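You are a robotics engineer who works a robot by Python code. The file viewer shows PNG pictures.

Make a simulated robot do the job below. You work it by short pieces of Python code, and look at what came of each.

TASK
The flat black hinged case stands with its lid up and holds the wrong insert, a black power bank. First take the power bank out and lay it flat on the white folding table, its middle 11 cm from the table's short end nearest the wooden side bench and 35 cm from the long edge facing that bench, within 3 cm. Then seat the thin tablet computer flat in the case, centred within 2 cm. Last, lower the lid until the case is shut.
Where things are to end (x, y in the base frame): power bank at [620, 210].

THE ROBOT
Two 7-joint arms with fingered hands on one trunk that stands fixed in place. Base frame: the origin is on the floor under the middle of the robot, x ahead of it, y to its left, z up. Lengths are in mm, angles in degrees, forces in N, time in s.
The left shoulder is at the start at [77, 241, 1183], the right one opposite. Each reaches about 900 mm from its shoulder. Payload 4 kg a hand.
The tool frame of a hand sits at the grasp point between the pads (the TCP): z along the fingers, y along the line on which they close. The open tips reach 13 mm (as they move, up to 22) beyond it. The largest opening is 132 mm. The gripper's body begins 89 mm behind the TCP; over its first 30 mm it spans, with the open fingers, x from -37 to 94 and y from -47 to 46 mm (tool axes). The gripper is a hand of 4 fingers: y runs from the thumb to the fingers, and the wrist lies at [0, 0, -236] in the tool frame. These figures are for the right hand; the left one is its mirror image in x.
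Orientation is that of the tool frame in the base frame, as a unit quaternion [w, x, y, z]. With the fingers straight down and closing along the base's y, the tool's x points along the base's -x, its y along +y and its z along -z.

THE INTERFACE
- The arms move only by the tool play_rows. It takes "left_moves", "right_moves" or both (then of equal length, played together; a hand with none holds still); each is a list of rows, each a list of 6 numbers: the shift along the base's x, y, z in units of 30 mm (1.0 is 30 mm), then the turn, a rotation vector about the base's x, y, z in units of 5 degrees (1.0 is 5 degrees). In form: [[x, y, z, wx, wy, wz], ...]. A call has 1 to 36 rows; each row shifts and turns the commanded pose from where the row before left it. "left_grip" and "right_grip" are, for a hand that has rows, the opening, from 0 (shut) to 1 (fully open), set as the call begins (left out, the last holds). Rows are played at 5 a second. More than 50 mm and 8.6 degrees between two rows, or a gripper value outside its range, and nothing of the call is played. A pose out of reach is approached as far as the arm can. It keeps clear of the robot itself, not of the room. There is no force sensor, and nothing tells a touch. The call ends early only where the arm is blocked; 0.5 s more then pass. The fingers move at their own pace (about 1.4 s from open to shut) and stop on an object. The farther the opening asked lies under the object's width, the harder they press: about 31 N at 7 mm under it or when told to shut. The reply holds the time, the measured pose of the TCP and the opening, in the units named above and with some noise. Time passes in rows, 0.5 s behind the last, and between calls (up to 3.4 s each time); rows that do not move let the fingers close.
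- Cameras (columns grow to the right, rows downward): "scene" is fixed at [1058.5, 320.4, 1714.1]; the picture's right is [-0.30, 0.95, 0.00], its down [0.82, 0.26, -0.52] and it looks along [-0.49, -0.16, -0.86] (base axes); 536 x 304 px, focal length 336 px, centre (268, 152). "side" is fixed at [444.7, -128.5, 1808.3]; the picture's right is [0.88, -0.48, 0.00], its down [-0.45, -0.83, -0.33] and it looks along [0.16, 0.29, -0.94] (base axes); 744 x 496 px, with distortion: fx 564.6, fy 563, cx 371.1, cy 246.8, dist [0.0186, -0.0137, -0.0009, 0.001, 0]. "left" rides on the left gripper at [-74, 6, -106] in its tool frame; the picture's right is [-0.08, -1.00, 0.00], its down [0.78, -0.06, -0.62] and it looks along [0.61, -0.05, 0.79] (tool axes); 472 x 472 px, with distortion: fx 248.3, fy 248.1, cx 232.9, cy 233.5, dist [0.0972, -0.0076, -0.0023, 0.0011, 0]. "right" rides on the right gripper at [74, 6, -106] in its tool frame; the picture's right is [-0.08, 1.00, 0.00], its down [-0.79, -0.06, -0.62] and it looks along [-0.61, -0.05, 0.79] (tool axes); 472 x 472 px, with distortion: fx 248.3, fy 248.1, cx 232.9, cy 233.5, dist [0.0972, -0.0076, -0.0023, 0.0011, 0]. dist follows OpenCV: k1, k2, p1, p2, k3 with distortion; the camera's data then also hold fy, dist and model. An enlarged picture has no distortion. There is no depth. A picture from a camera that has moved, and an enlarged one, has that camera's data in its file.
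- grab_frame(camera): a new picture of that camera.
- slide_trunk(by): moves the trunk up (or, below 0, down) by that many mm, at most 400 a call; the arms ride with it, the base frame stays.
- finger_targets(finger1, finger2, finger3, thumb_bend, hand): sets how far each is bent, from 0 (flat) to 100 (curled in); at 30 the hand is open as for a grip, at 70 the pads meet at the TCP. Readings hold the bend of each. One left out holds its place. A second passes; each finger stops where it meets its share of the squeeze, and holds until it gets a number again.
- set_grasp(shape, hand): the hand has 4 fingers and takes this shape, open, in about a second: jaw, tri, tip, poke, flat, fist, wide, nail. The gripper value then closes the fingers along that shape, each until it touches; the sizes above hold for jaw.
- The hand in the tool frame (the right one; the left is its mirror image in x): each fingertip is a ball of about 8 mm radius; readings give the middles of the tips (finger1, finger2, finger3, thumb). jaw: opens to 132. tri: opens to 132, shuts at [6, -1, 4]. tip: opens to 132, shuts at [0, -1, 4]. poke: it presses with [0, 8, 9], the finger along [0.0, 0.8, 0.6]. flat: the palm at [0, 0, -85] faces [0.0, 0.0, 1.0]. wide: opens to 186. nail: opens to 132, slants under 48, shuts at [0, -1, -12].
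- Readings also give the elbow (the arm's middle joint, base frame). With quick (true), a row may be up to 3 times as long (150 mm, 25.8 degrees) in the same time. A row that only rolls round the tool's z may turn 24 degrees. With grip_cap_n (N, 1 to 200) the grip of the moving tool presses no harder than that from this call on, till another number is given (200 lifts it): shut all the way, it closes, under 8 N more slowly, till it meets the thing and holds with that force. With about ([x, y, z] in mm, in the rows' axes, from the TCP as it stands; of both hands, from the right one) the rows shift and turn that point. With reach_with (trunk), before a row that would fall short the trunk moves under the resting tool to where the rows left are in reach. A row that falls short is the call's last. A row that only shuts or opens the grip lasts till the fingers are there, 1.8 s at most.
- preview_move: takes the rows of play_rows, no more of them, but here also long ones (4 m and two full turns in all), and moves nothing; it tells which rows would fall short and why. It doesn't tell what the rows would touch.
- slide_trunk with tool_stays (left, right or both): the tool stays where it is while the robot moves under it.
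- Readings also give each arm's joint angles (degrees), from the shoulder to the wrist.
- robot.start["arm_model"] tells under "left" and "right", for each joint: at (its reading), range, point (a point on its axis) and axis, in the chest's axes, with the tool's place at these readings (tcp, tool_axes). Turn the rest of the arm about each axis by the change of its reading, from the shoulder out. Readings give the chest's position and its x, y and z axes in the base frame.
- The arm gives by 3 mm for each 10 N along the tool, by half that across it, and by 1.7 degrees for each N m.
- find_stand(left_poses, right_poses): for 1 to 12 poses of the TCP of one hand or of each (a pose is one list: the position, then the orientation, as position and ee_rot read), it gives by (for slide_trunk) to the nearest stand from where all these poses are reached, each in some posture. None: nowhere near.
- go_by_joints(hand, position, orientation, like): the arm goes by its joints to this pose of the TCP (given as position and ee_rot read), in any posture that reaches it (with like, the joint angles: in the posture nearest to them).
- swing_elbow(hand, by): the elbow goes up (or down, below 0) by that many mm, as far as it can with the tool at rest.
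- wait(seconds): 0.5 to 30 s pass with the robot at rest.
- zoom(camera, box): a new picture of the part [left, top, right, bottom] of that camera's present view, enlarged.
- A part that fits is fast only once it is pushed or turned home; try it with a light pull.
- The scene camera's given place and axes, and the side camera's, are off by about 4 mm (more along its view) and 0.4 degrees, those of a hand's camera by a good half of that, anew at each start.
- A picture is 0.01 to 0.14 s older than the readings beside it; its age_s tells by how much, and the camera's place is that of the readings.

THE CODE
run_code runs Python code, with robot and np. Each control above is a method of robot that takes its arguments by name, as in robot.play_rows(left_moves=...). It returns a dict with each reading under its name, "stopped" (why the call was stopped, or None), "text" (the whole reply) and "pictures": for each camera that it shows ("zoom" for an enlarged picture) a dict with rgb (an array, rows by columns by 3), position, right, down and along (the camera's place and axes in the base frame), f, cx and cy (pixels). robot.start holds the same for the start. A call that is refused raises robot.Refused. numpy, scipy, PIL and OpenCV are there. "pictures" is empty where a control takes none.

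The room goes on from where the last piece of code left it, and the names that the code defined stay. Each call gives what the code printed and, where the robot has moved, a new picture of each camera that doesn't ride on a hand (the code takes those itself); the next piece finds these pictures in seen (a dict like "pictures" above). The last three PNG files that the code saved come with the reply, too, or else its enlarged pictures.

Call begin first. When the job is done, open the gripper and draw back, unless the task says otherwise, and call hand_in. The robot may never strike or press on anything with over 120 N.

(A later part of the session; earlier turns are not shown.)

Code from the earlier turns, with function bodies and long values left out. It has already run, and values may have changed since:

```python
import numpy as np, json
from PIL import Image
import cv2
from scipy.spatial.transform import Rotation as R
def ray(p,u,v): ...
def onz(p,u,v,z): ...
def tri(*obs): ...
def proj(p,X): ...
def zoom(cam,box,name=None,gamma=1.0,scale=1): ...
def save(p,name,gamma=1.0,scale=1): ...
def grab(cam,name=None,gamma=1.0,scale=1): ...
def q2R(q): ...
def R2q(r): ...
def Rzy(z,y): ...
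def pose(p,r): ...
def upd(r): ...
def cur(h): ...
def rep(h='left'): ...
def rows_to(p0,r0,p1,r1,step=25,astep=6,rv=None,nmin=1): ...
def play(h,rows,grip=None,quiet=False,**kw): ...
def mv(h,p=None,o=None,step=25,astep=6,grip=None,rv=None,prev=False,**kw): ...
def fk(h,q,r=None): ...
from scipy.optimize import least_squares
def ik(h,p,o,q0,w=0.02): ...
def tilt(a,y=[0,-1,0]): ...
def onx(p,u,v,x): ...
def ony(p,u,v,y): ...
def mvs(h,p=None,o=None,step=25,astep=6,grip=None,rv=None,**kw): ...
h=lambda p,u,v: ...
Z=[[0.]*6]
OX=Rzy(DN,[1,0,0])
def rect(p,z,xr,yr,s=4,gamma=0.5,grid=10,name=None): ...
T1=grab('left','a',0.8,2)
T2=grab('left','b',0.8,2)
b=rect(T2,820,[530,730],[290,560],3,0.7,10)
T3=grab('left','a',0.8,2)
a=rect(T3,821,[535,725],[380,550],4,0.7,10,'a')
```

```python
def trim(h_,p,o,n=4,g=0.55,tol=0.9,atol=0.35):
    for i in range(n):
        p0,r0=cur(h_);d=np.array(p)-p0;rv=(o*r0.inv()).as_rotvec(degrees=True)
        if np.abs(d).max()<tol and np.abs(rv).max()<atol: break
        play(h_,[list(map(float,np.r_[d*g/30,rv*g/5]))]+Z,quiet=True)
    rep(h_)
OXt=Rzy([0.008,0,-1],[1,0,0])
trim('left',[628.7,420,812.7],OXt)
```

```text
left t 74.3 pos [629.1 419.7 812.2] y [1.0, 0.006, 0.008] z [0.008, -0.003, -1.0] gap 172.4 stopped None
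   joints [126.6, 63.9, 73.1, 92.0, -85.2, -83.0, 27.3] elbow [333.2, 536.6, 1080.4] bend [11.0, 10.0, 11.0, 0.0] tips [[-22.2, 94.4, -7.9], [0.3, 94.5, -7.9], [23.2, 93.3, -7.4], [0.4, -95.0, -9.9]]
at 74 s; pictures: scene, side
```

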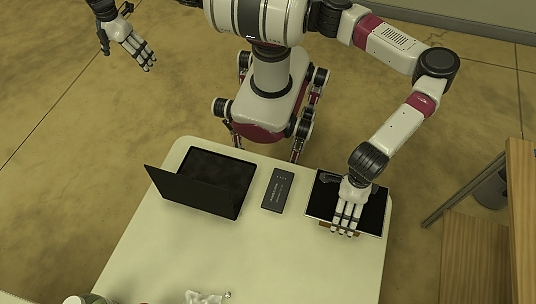

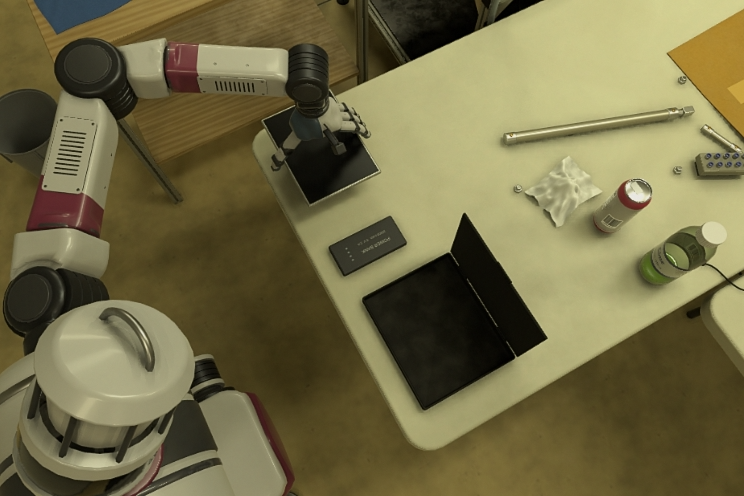

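```python
play('left',Z*3,grip=0.74,grip_cap_n=20)
play('left',Z*3)
T4=grab('left','a',0.8,2)
zoom('scene',[310,190,390,250],'b',0.8,2);
zoom('side',[255,90,385,200],'c',0.8,1.5);
```

```text
left t 75.7 pos [629.8 418.9 814.2] y [1.0, 0.003, 0.011] z [0.011, 0.0, -1.0] gap 158.1 stopped None
   joints [126.8, 63.9, 73.1, 92.1, -85.3, -83.1, 27.4] elbow [330.7, 537.2, 1082.3] bend [19.0, 19.0, 18.0, 7.0] tips [[-23.6, 86.1, -2.3], [-0.7, 85.4, -3.3], [22.9, 86.8, -2.3], [0.2, -89.0, -5.3]]
left t 76.4 pos [629.8 418.9 814.3] y [1.0, 0.003, 0.008] z [0.008, 0.0, -1.0] gap 158.1 stopped None
   joints [126.8, 63.9, 73.1, 92.1, -85.3, -83.1, 27.4] elbow [330.7, 537.2, 1082.3] bend [19.0, 19.0, 18.0, 7.0] tips [[-23.6, 86.1, -2.3], [-0.7, 85.4, -3.3], [22.9, 86.8, -2.3], [0.2, -89.0, -5.3]]
at 76 s; pictures: scene, side, a.png, b.png, c.png
```

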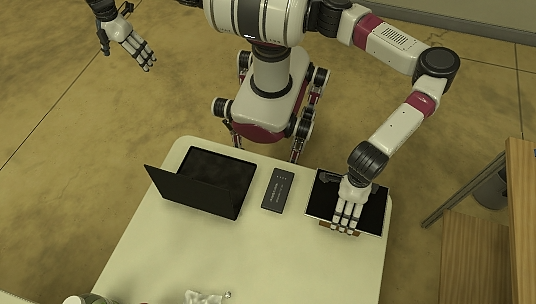

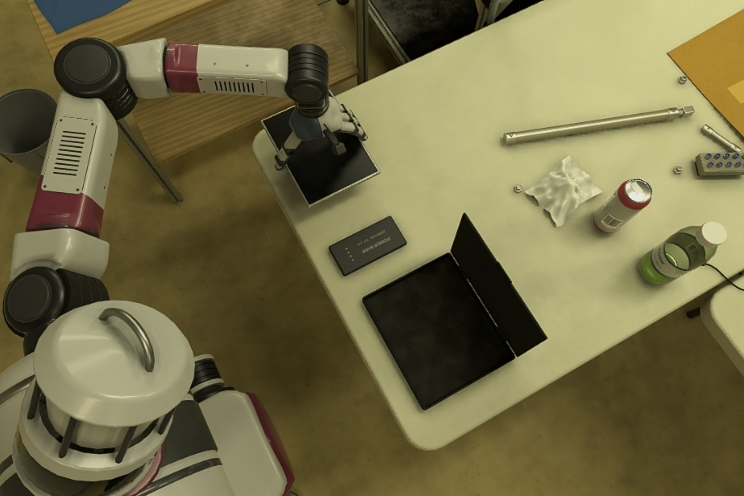

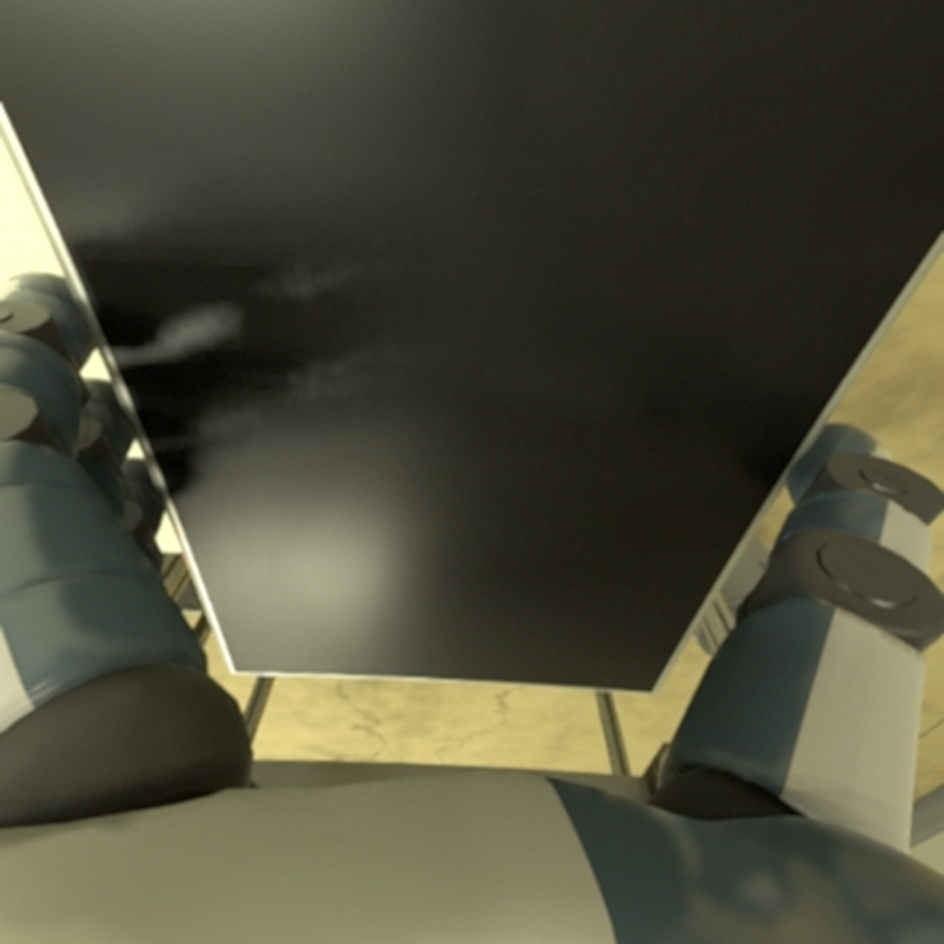

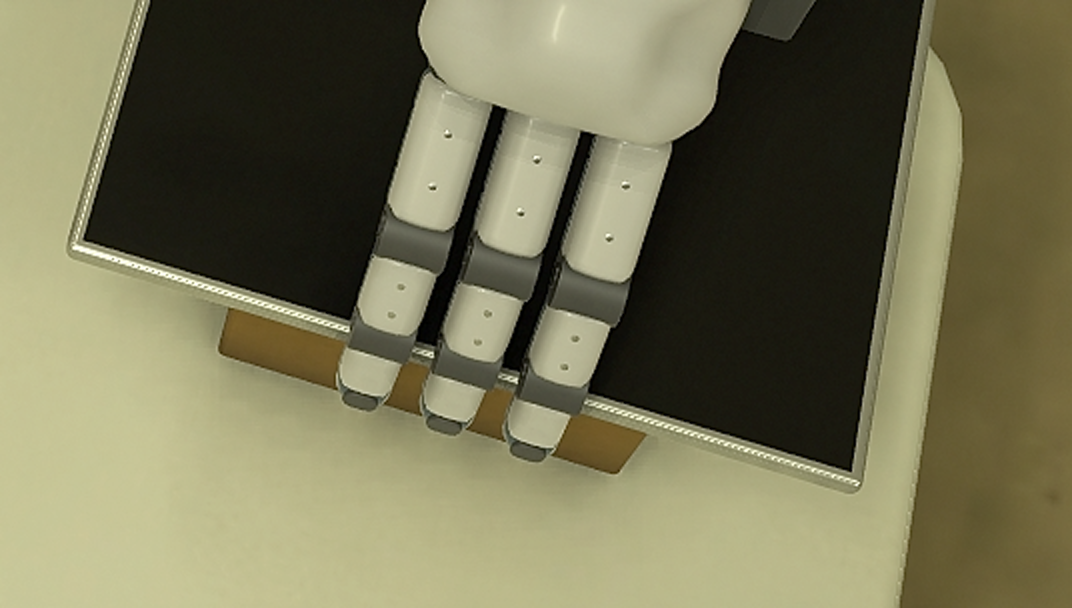

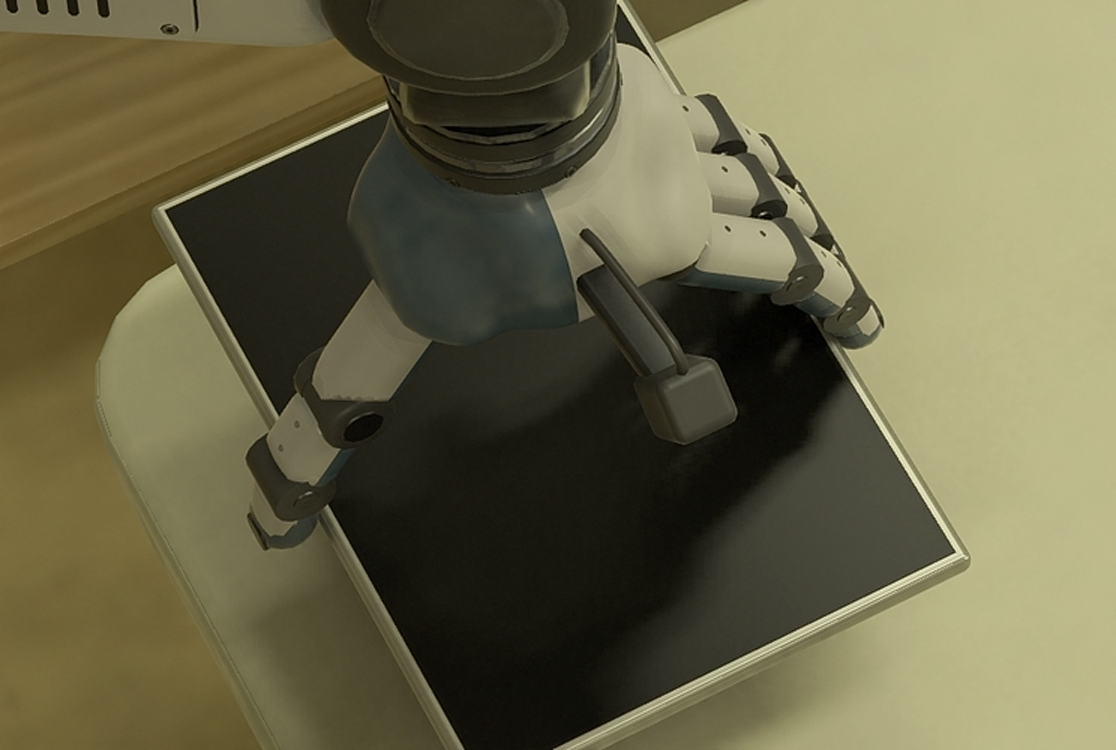

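```python
play('left',[[0,0,1.5/30,0,0,0]]*6+Z*2)
T5=grab('left','a',0.8,2)
def corners_far(p):
    return p
d=np.dstack([cv2.cvtColor(T4['rgb'],cv2.COLOR_RGB2GRAY),cv2.cvtColor(T5['rgb'],cv2.COLOR_RGB2GRAY),cv2.cvtColor(T5['rgb'],cv2.COLOR_RGB2GRAY)])
Image.fromarray(cv2.resize(d,None,fx=2,fy=2,interpolation=cv2.INTER_CUBIC)).save('b.png')
```

```text
left t 78.3 pos [629.3 420.4 821.9] y [1.0, 0.003, 0.007] z [0.007, 0.001, -1.0] gap 158.4 stopped None
   joints [127.7, 64.0, 73.1, 92.2, -84.9, -84.0, 27.3] elbow [330.4, 538.2, 1087.4] bend [19.0, 19.0, 19.0, 7.0] tips [[-23.6, 86.1, -2.3], [0.1, 86.1, -2.5], [23.0, 86.1, -1.9], [0.3, -88.4, -3.9]]
at 78 s; pictures: scene, side, a.png, b.png
```

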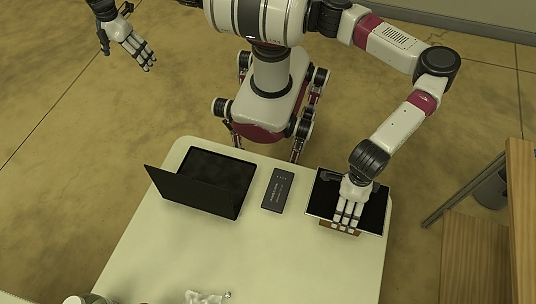

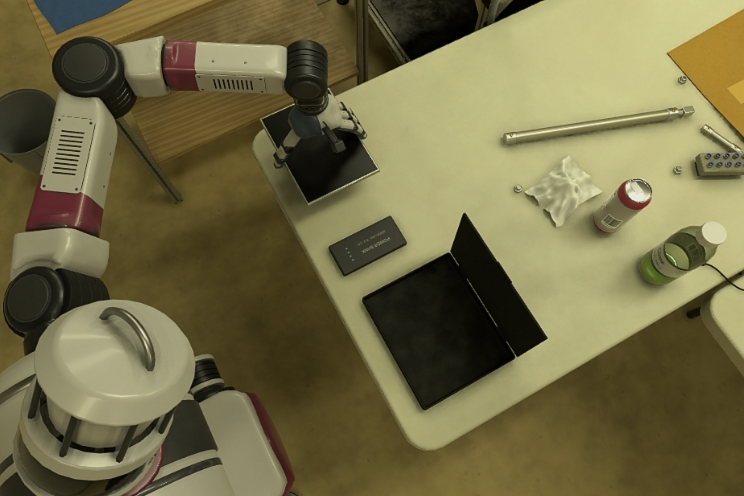

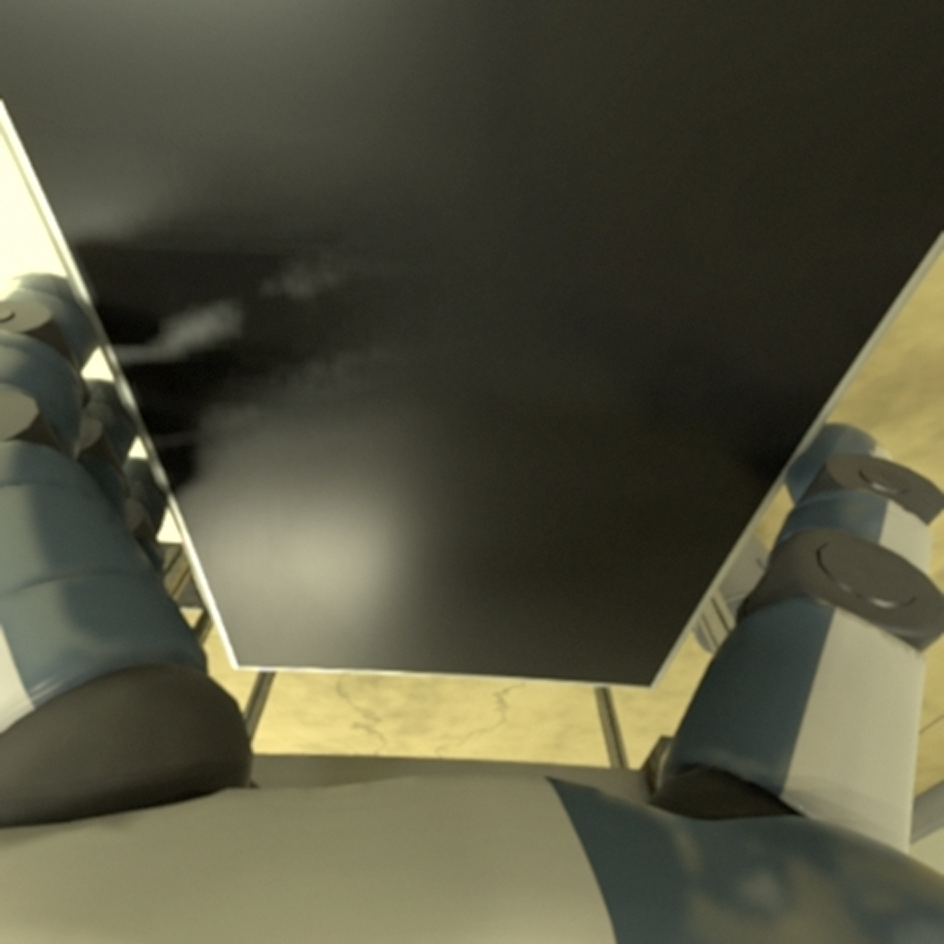

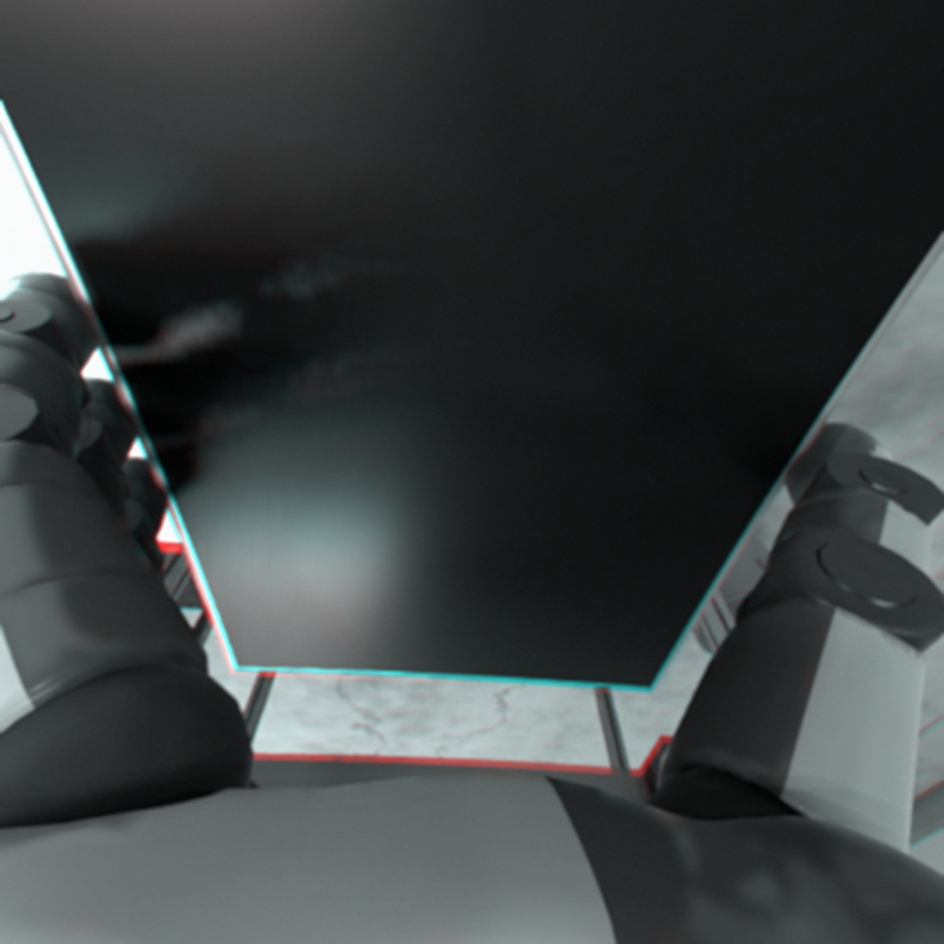

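```python
def edgev(p,us=(150,230,300)):
    g=cv2.cvtColor(p['rgb'],cv2.COLOR_RGB2GRAY).astype(float);out=[]
    for u in us:
        col=g[300:375,u-2:u+3].mean(1);d=np.diff(col);i=d.argmax();w=np.clip(d[i-2:i+3],0,None)
        out.append(round(300+.5+float((np.arange(i-2,i+3)*w).sum()/w.sum()),2))
    return out
print(edgev(T4),edgev(T5))
play('left',[[0,0,1.5/30,0,0,0]]*3)
print(edgev(grab('left')))
for i in range(2):
    upd(robot.wait(seconds=2.5));T6=grab('left','a',0.8,2);print(edgev(T6))
rep()
zoom('side',[240,70,400,220],'c',0.8,1.5);
```

```text
[335.96, 339.34, 343.43] [333.34, 336.75, 340.82]
left t 79.1 pos [629.4 420.2 826.7] y [1.0, 0.003, 0.007] z [0.007, 0.001, -1.0] gap 158.4 stopped None
   joints [128.2, 63.9, 73.2, 92.0, -84.6, -84.6, 27.2] elbow [332.1, 537.4, 1086.5] bend [19.0, 19.0, 19.0, 7.0] tips [[-23.6, 86.1, -2.3], [0.1, 86.1, -2.5], [23.0, 86.1, -1.9], [0.3, -88.4, -3.9]]
[333.34, 336.74, 340.84]
[335.07, 338.57, 342.76]
[335.3, 338.84, 342.83]
left t 84.1 pos [629.4 420.3 826.3] y [1.0, 0.003, 0.007] z [0.007, 0.001, -1.0] gap 158.4 stopped None
   joints [128.2, 63.9, 73.2, 92.0, -84.6, -84.5, 27.2] elbow [332.1, 537.4, 1086.5] bend [19.0, 19.0, 19.0, 7.0] tips [[-23.6, 86.1, -2.3], [0.1, 86.1, -2.5], [23.0, 86.1, -1.9], [0.3, -88.4, -3.9]]
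at 84 s; pictures: scene, side, a.png, c.png
```

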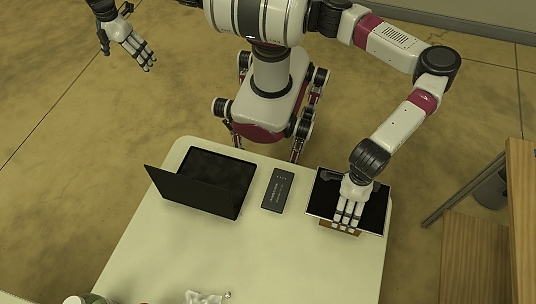

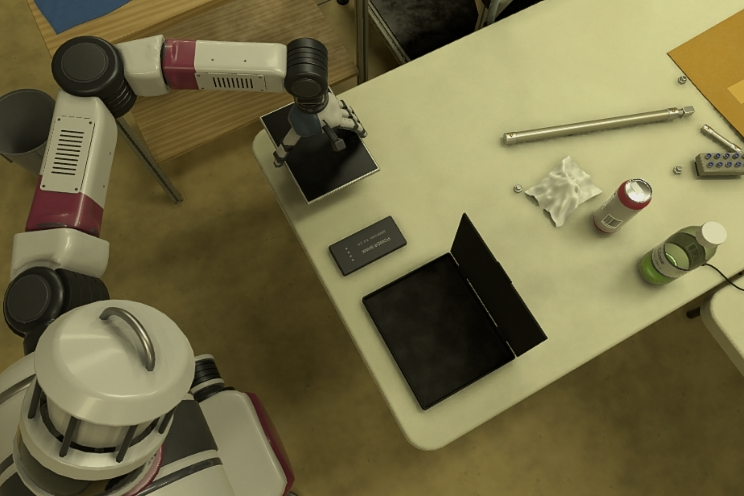

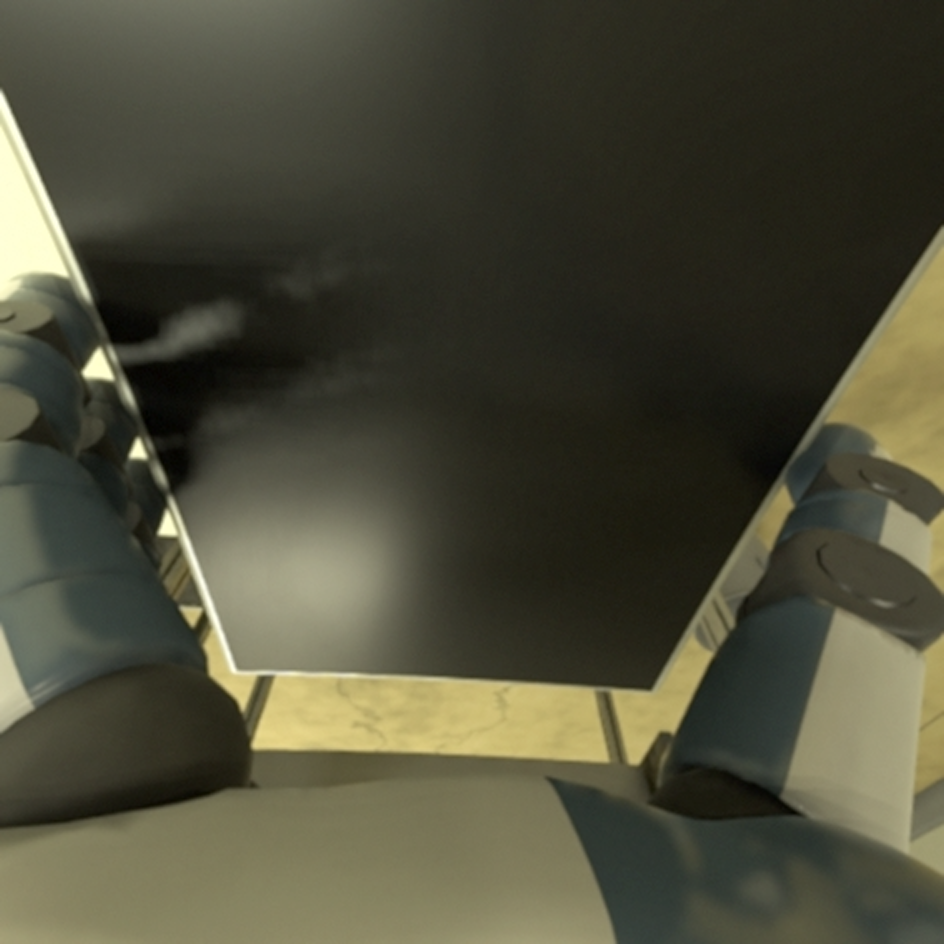

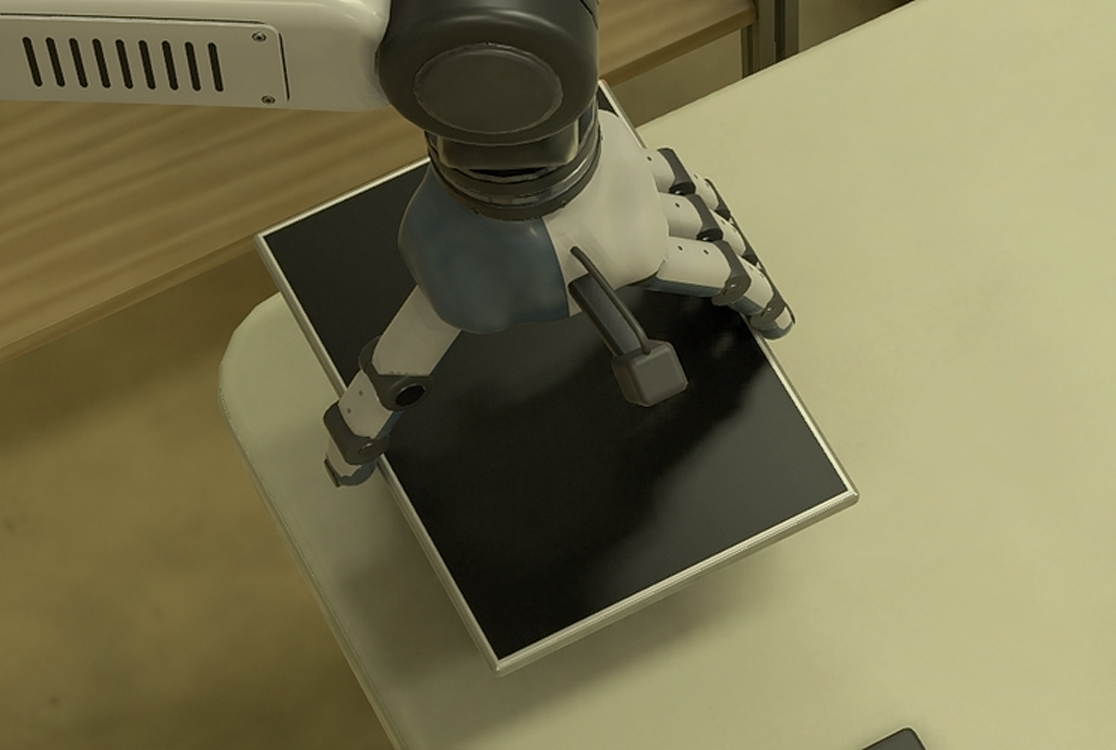

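```python
from scipy.ndimage import map_coordinates
def cam_tool(p,pos,o):
    M=o.as_matrix();q=dict(p)
    q['position']=M.T@(p['position']-pos)
    for k in('right','down','along'): q[k]=M.T@p[k]
    return q
CT=cam_tool(T6,*cur('left'));print(CT['position'],CT['right'],CT['down'],CT['along'])
W,Lh=153.3/2,212.5/2
def tabpts(x,P):
    return R.from_rotvec(x[3:],degrees=True).apply(P)+x[:3]
def fit_tab(p,x0,show=None):
    g=cv2.cvtColor(p['rgb'],cv2.COLOR_RGB2GRAY).astype(float)
    x=np.array(x0,float)
    E=[([s,W,0],[0,1,0],[1,0,0]) for s in np.r_[np.linspace(-50,-32,6),np.linspace(45,100,8)]]+[([s,-W,0],[0,-1,0],[1,0,0]) for s in np.r_[np.linspace(-32,-14,6),np.linspace(20,100,8)]]+[([Lh,s,0],[1,0,0],[0,1,0]) for s in np.linspace(-70,70,12)]
    P=np.array([e[0] for e in E],float);N=np.array([e[1] for e in E],float);T=np.array([e[2] for e in E],float)
    for rng in (7,3,2.5):
        uv=proj(CT,tabpts(x,P));t=proj(CT,tabpts(x,P+T))-uv;t/=np.linalg.norm(t,axis=1)[:,None]
        n=np.stack([-t[:,1],t[:,0]],1);n*=np.sign(((proj(CT,tabpts(x,P+N))-uv)*n).sum(1))[:,None]
        ss=np.arange(-rng,rng+.01,0.25);obs=[]
        for a,b in zip(uv,n):
            pr=map_coordinates(g,[a[1]+ss*b[1],a[0]+ss*b[0]],order=3,mode='nearest');d=np.gradient(pr)
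            k=np.where(d>0.6*d.max())[0];k=k[0] if len(k) else 0
            while k+1<len(d) and d[k+1]>d[k]:k+=1
            obs.append(a+ss[k]*b)
        obs=np.array(obs);ok=(obs>2).all(1)&(obs<469).all(1)
        s=least_squares(lambda x:((proj(CT,tabpts(x,P))-obs)*n).sum(1)[ok],x,loss='soft_l1',f_scale=0.3);x=s.x
    return x,float(np.median(np.abs(s.fun)))
for p in (T3,T4,T5,T6): print(fit_tab(p,[-2,-1,-7,0,0,0]))
```

```text
[ -73.77    6.75 -106.76] [-0.08 -1.    0.  ] [ 0.79 -0.06 -0.61] [ 0.61 -0.05  0.79]
(array([-5.64, -0.92, -7.99, -0.45,  0.56,  0.67]), 0.09367331074574406)
(array([-1.94,  0.24, -7.4 ,  0.48, -0.4 ,  0.08]), 0.008325466369803403)
(array([-1.9 ,  0.06, -6.7 ,  0.45, -1.08,  0.06]), 0.0164106219274942)
(array([-1.84,  0.07, -6.68,  0.46, -0.25,  0.06]), 0.024419124290372532)
at 84 s; pictures: none, as the robot has not moved
```

```python
def smooth(h_,p,o=None,vmax=12,**kw):
    p0,r0=cur(h_);d=np.array(p,float)-p0
    rv=np.zeros(3) if o is None else (o*r0.inv()).as_rotvec(degrees=True)
    n=max(3,int(np.ceil(np.linalg.norm(d)/vmax*1.5)))
    t=np.linspace(0,1,n+1);s=np.diff(3*t**2-2*t**3)
    rows=[list(map(float,np.r_[d*k/30,rv*k/5])) for k in s]
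    assert n<=36,n
    tx=robot.preview_move(**{h_+'_moves':rows})['text']
    if 'every row is in reach' not in tx: print(tx);raise RuntimeError('short')
    return play(h_,rows,**kw)
smooth('left',[629,420,840],OXt,vmax=4)
print(fit_tab(grab('left'),[-2,0,-7,0,0,0]))
smooth('left',[635,240,840],OXt,vmax=12)
T7=grab('left','a',0.8,2);print(fit_tab(T7,[-2,0,-7,0,0,0]))
```

```text
left t 85.6 pos [629.5 421.8 839.7] y [1.0, 0.003, 0.007] z [0.007, 0.001, -1.0] gap 158.6 stopped None
   joints [129.7, 63.9, 73.4, 91.9, -83.9, -86.1, 27.2] elbow [329.4, 536.4, 1091.6] bend [19.0, 19.0, 19.0, 7.0] tips [[-23.6, 86.1, -2.3], [0.1, 86.1, -2.5], [23.0, 86.1, -1.9], [0.3, -88.4, -3.9]]
(array([-1.88,  0.06, -6.66,  0.46, -0.26,  0.06]), 0.024782502692825354)
left t 90.5 pos [634.4 238.9 839.6] y [1.0, -0.003, 0.011] z [0.011, -0.006, -1.0] gap 159.3 stopped None
   joints [126.4, 46.2, 77.0, 99.1, -82.9, -83.7, 51.4] elbow [412.3, 468.1, 1103.2] bend [19.0, 19.0, 19.0, 4.0] tips [[-23.6, 86.1, -2.3], [0.1, 86.1, -2.5], [23.0, 86.1, -1.9], [0.3, -88.4, -3.9]]
(array([-1.97,  0.17, -6.69,  0.41, -0.85,  0.09]), 0.017568295702912018)
at 91 s; pictures: scene, side, a.png
```

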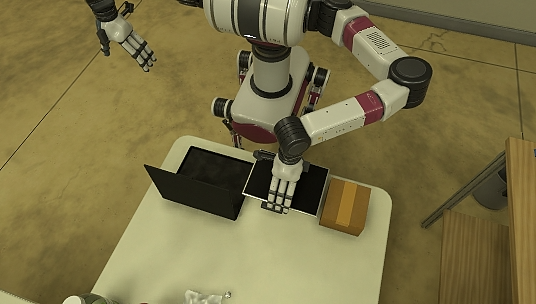

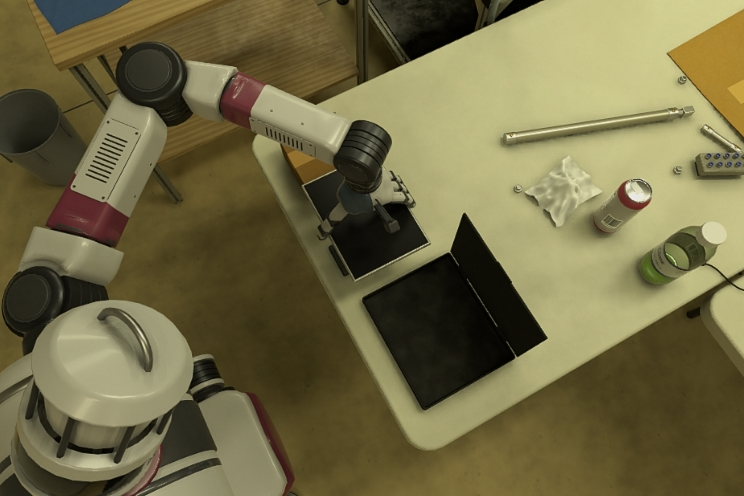

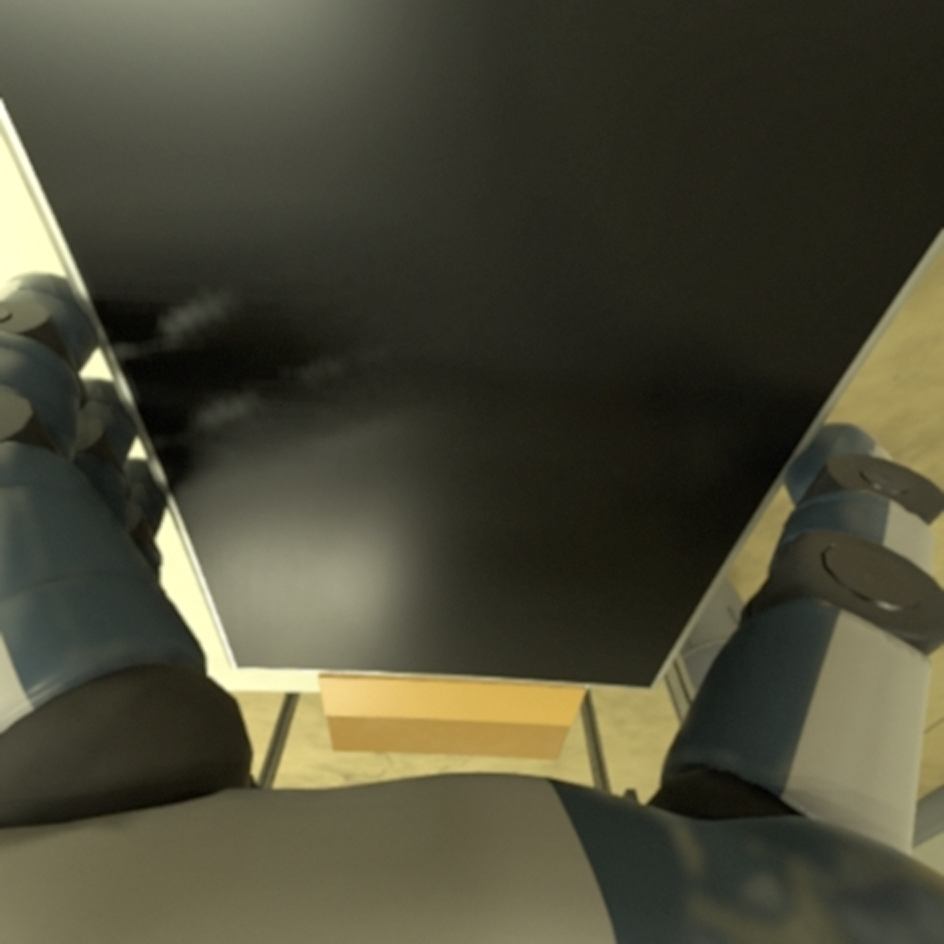

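```python
smooth('left',[645,0,800],OXt,vmax=12)
smooth('left',[654,0.5,775],OXt,vmax=5)
T8=grab('left','a',0.8,2);print(fit_tab(T8,[-2,0,-7,0,0,0]))
S1=zoom('side',[350,240,520,420],'b',0.6,1.5)
S2=zoom('scene',[135,135,270,230],'c',0.6,2)
```

```text
left t 97.0 pos [645.8  -0.6 798.2] y [1.0, -0.001, 0.004] z [0.004, 0.004, -1.0] gap 160.2 stopped None
   joints [120.9, 10.8, 77.2, 80.0, -82.1, -79.9, 67.8] elbow [498.4, 277.3, 1089.9] bend [19.0, 19.0, 19.0, 4.0] tips [[-23.6, 86.1, -2.3], [0.3, 86.0, -2.8], [23.0, 86.1, -1.9], [0.3, -88.4, -3.9]]
left t 99.0 pos [653.4   0.2 776.5] y [1.0, -0.003, 0.006] z [0.006, -0.003, -1.0] gap 160.2 stopped None
   joints [118.6, 10.5, 76.8, 78.0, -83.8, -78.2, 66.4] elbow [499.1, 276.2, 1072.1] bend [19.0, 19.0, 19.0, 4.0] tips [[-23.6, 86.1, -2.3], [0.3, 86.0, -2.8], [23.0, 86.1, -1.9], [0.3, -88.4, -3.9]]
(array([-2.07,  0.06, -6.26,  0.13, -0.82,  0.09]), 0.004775666427149208)
at 99 s; pictures: scene, side, a.png, b.png, c.png
```

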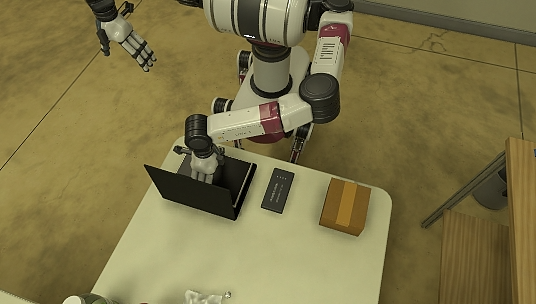

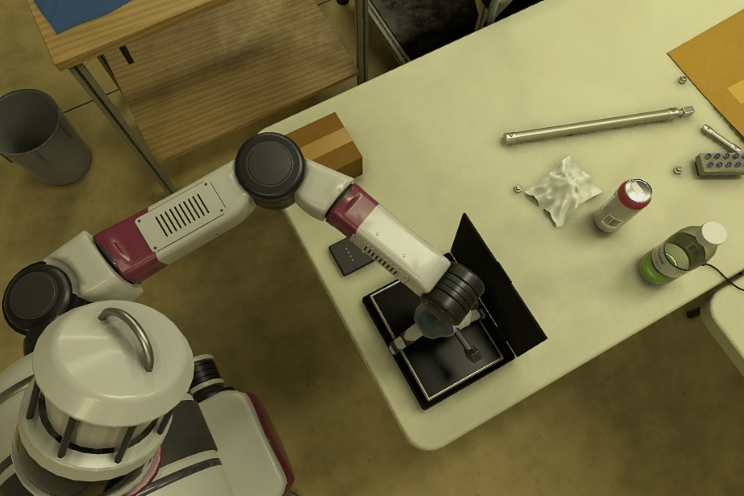

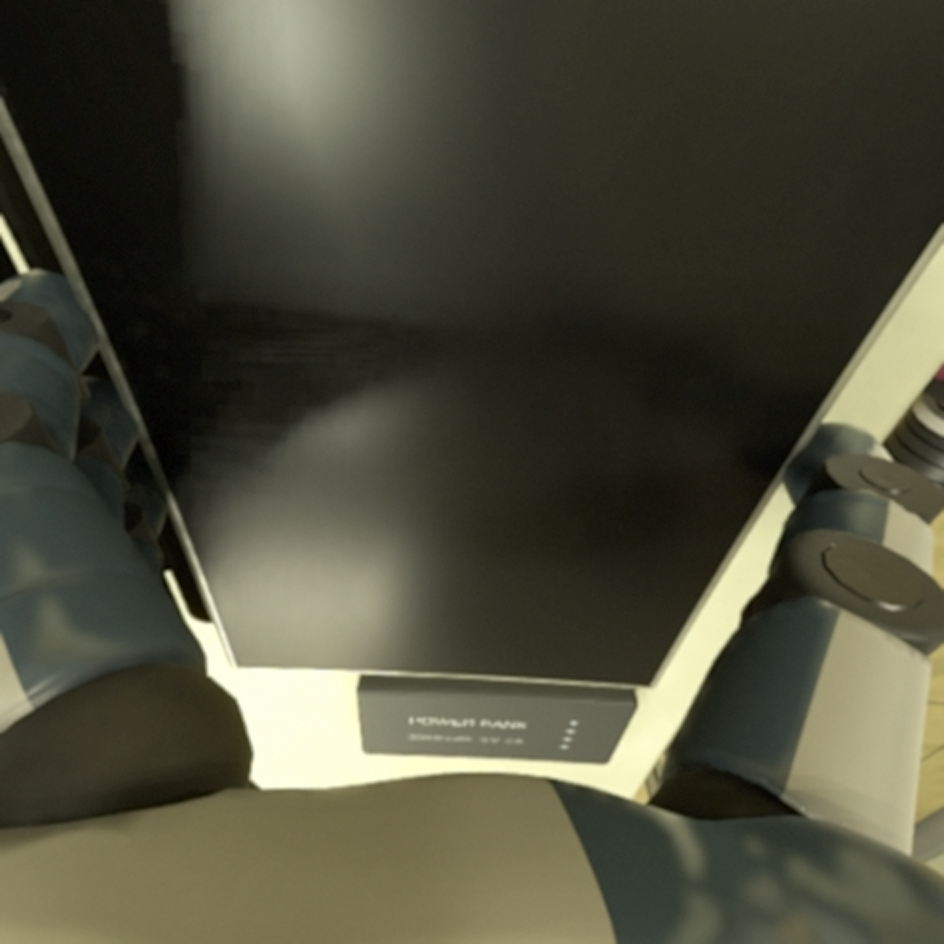

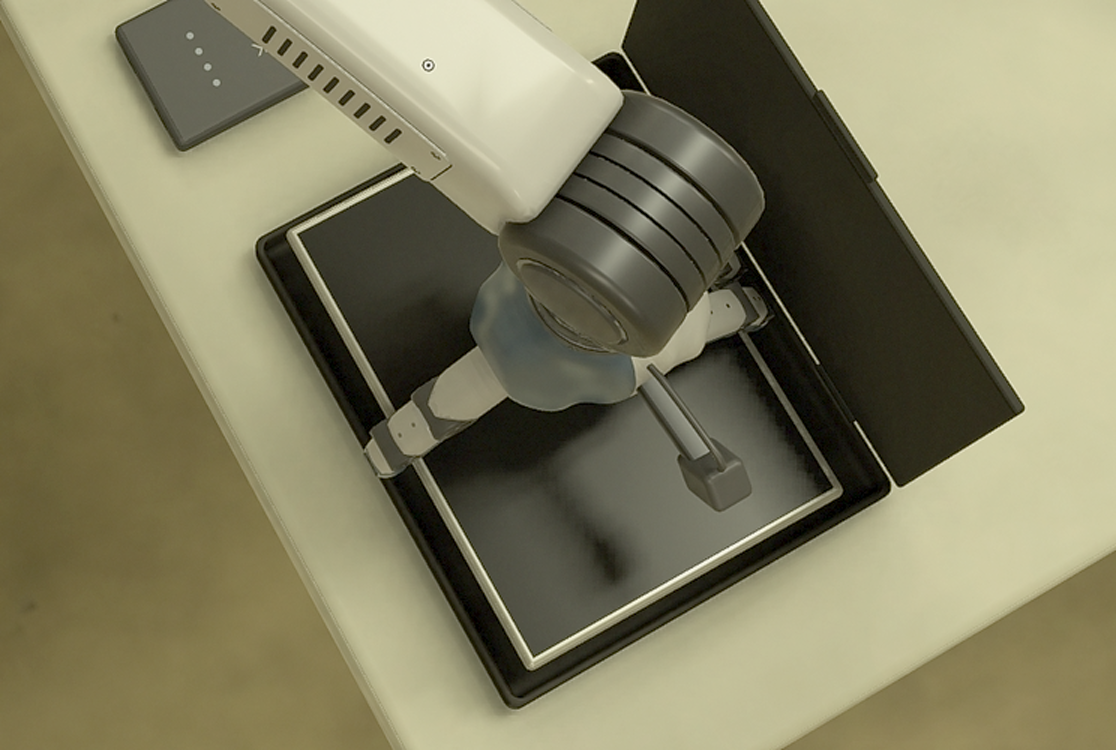

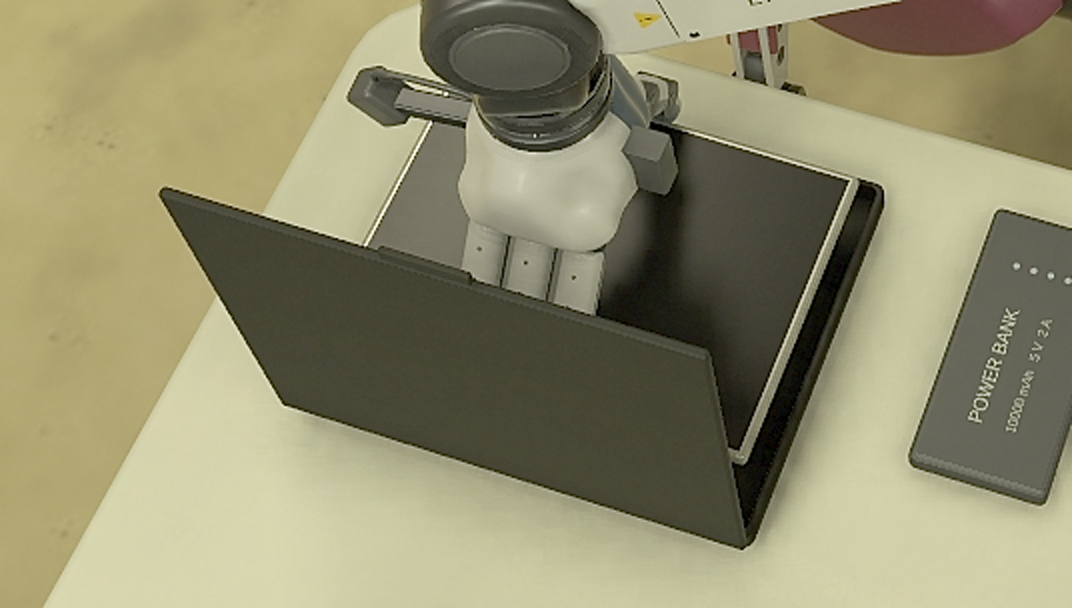

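```python
smooth('left',[659,0.5,765],OXt,vmax=3)
trim('left',[659.3,0.5,765],OXt,n=3)
S3=zoom('side',[350,240,520,420],'b',0.6,1.5)
zt=cur('left')[0][2]+6.3
print('case',[onz(S3,u/1.5,v/1.5,754) for u,v in [(254,243),(618,49),(892,490),(513,711)]])
a=rect(S3,754,[545,775],[-130,130],3,0.5,10);b=rect(S3,zt,[545,775],[-130,130],3,0.5,10)
Image.fromarray(np.hstack([a,b])).save('a.png')
print(fit_tab(grab('left'),[-2,0,-7,0,0,0]))
```

```text
left t 100.5 pos [659.1   0.7 765.9] y [1.0, 0.007, 0.013] z [0.013, 0.001, -1.0] gap 159.0 stopped None
   joints [117.9, 9.8, 75.9, 76.6, -84.4, -77.2, 66.2] elbow [496.9, 266.7, 1068.6] bend [19.0, 19.0, 19.0, 4.0] tips [[-23.6, 86.1, -2.3], [0.0, 85.4, -2.1], [23.0, 86.1, -1.9], [0.3, -88.4, -3.9]]
left t 101.0 pos [659.2   0.7 765.5] y [1.0, -0.001, 0.013] z [0.013, -0.001, -1.0] gap 159.0 stopped None
   joints [117.9, 9.8, 75.8, 76.5, -84.4, -77.1, 65.7] elbow [500.3, 270.2, 1067.7] bend [19.0, 19.0, 19.0, 4.0] tips [[-23.6, 86.1, -2.3], [0.0, 85.4, -2.1], [23.0, 86.1, -1.9], [0.3, -88.4, -3.9]]
case [array([558.07, 115.29, 754.  ]), array([754.61, 115.46, 754.  ]), array([ 753.35, -120.61,  754.  ]), array([ 557.32, -121.06,  754.  ])]
(array([-1.73,  0.05, -6.  ,  0.53, -0.86,  0.1 ]), 0.0028180686152428297)
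at 101 s; pictures: scene, side, b.png, a.png
```

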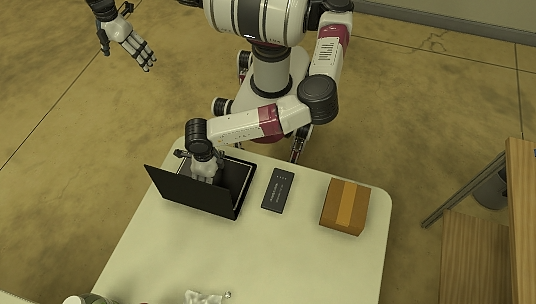

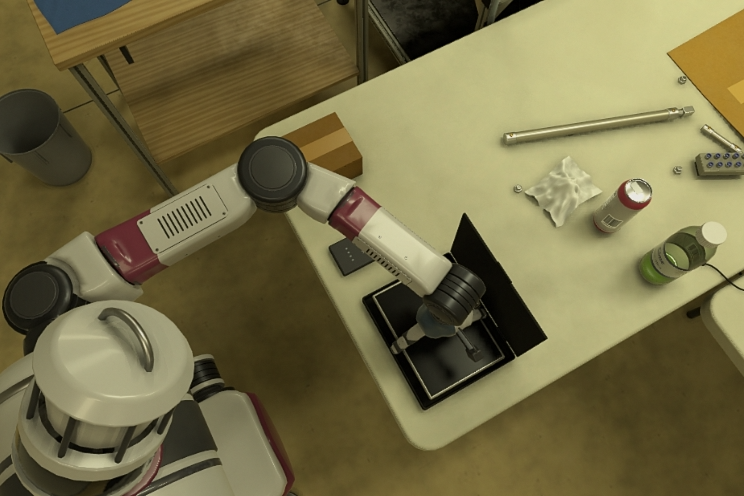

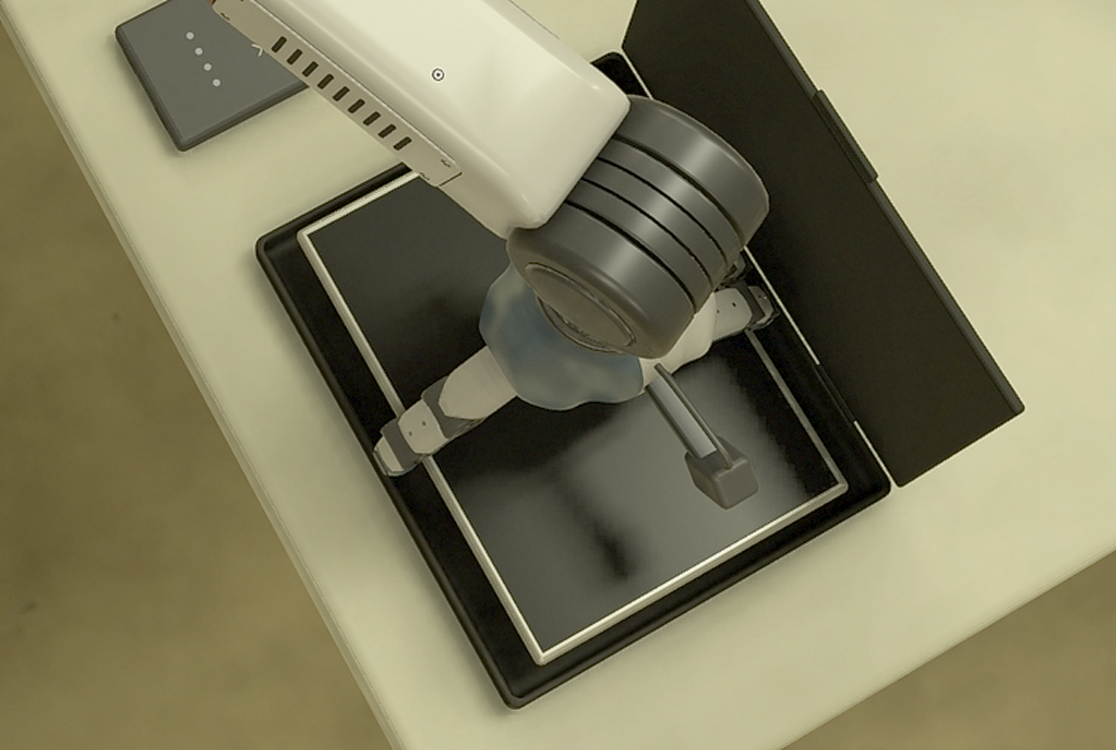

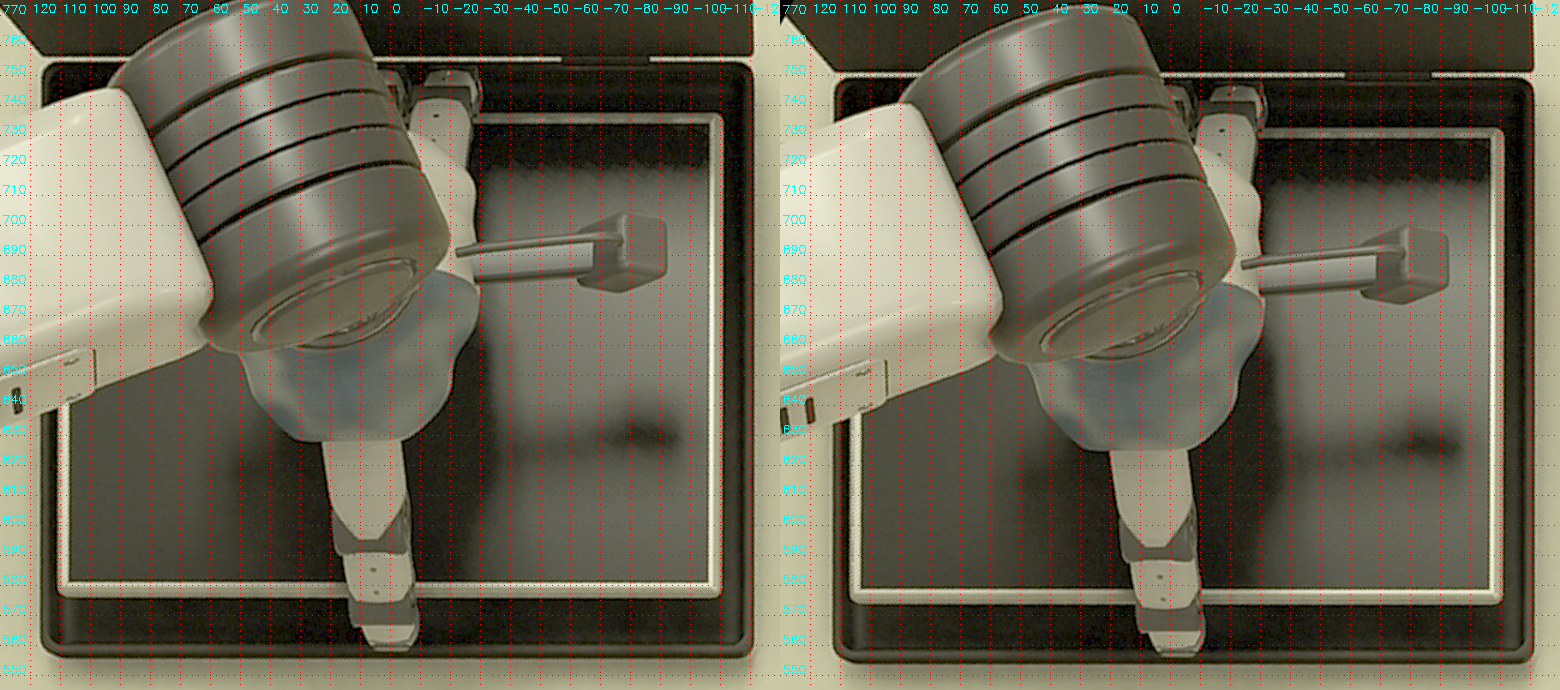

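```python
OXu=Rzy([0.006,-0.008,-1],[1,0,0])
trim('left',[662,0.7,764.5],OXu,n=3,g=0.8,tol=0.7)
play('left',[[0,0,-1.5/30,0,0,0]]*6+Z)
S4=zoom('side',[370,270,510,400],'b',0.6,1.5)
print(fit_tab(grab('left'),[-2,0,-7,0,0,0]))
rect(S4,757,[545,775],[-130,130],4,0.5,10,'a');
```

```text
left t 103.4 pos [660.7   1.7 766.2] y [1.0, -0.003, 0.001] z [0.001, -0.004, -1.0] gap 158.7 stopped None
   joints [117.8, 9.5, 75.8, 75.3, -83.7, -77.3, 64.6] elbow [501.3, 268.6, 1068.0] bend [19.0, 19.0, 19.0, 4.0] tips [[-23.6, 86.1, -2.3], [0.0, 85.4, -2.1], [23.0, 86.1, -1.9], [0.3, -88.4, -3.9]]
left t 104.9 pos [661.3   0.7 757.2] y [1.0, -0.0, -0.001] z [-0.001, -0.001, -1.0] gap 158.7 stopped None
   joints [117.1, 9.2, 75.3, 74.5, -83.6, -76.7, 64.2] elbow [501.0, 265.9, 1063.0] bend [19.0, 19.0, 19.0, 4.0] tips [[-23.6, 86.1, -2.3], [0.0, 85.4, -2.1], [23.0, 86.1, -1.9], [0.0, -89.6, -4.4]]
(array([-1.63, -0.14, -5.86,  0.58,  0.  ,  0.12]), 0.00041352438746253994)
at 105 s; pictures: scene, side, b.png, a.png
```

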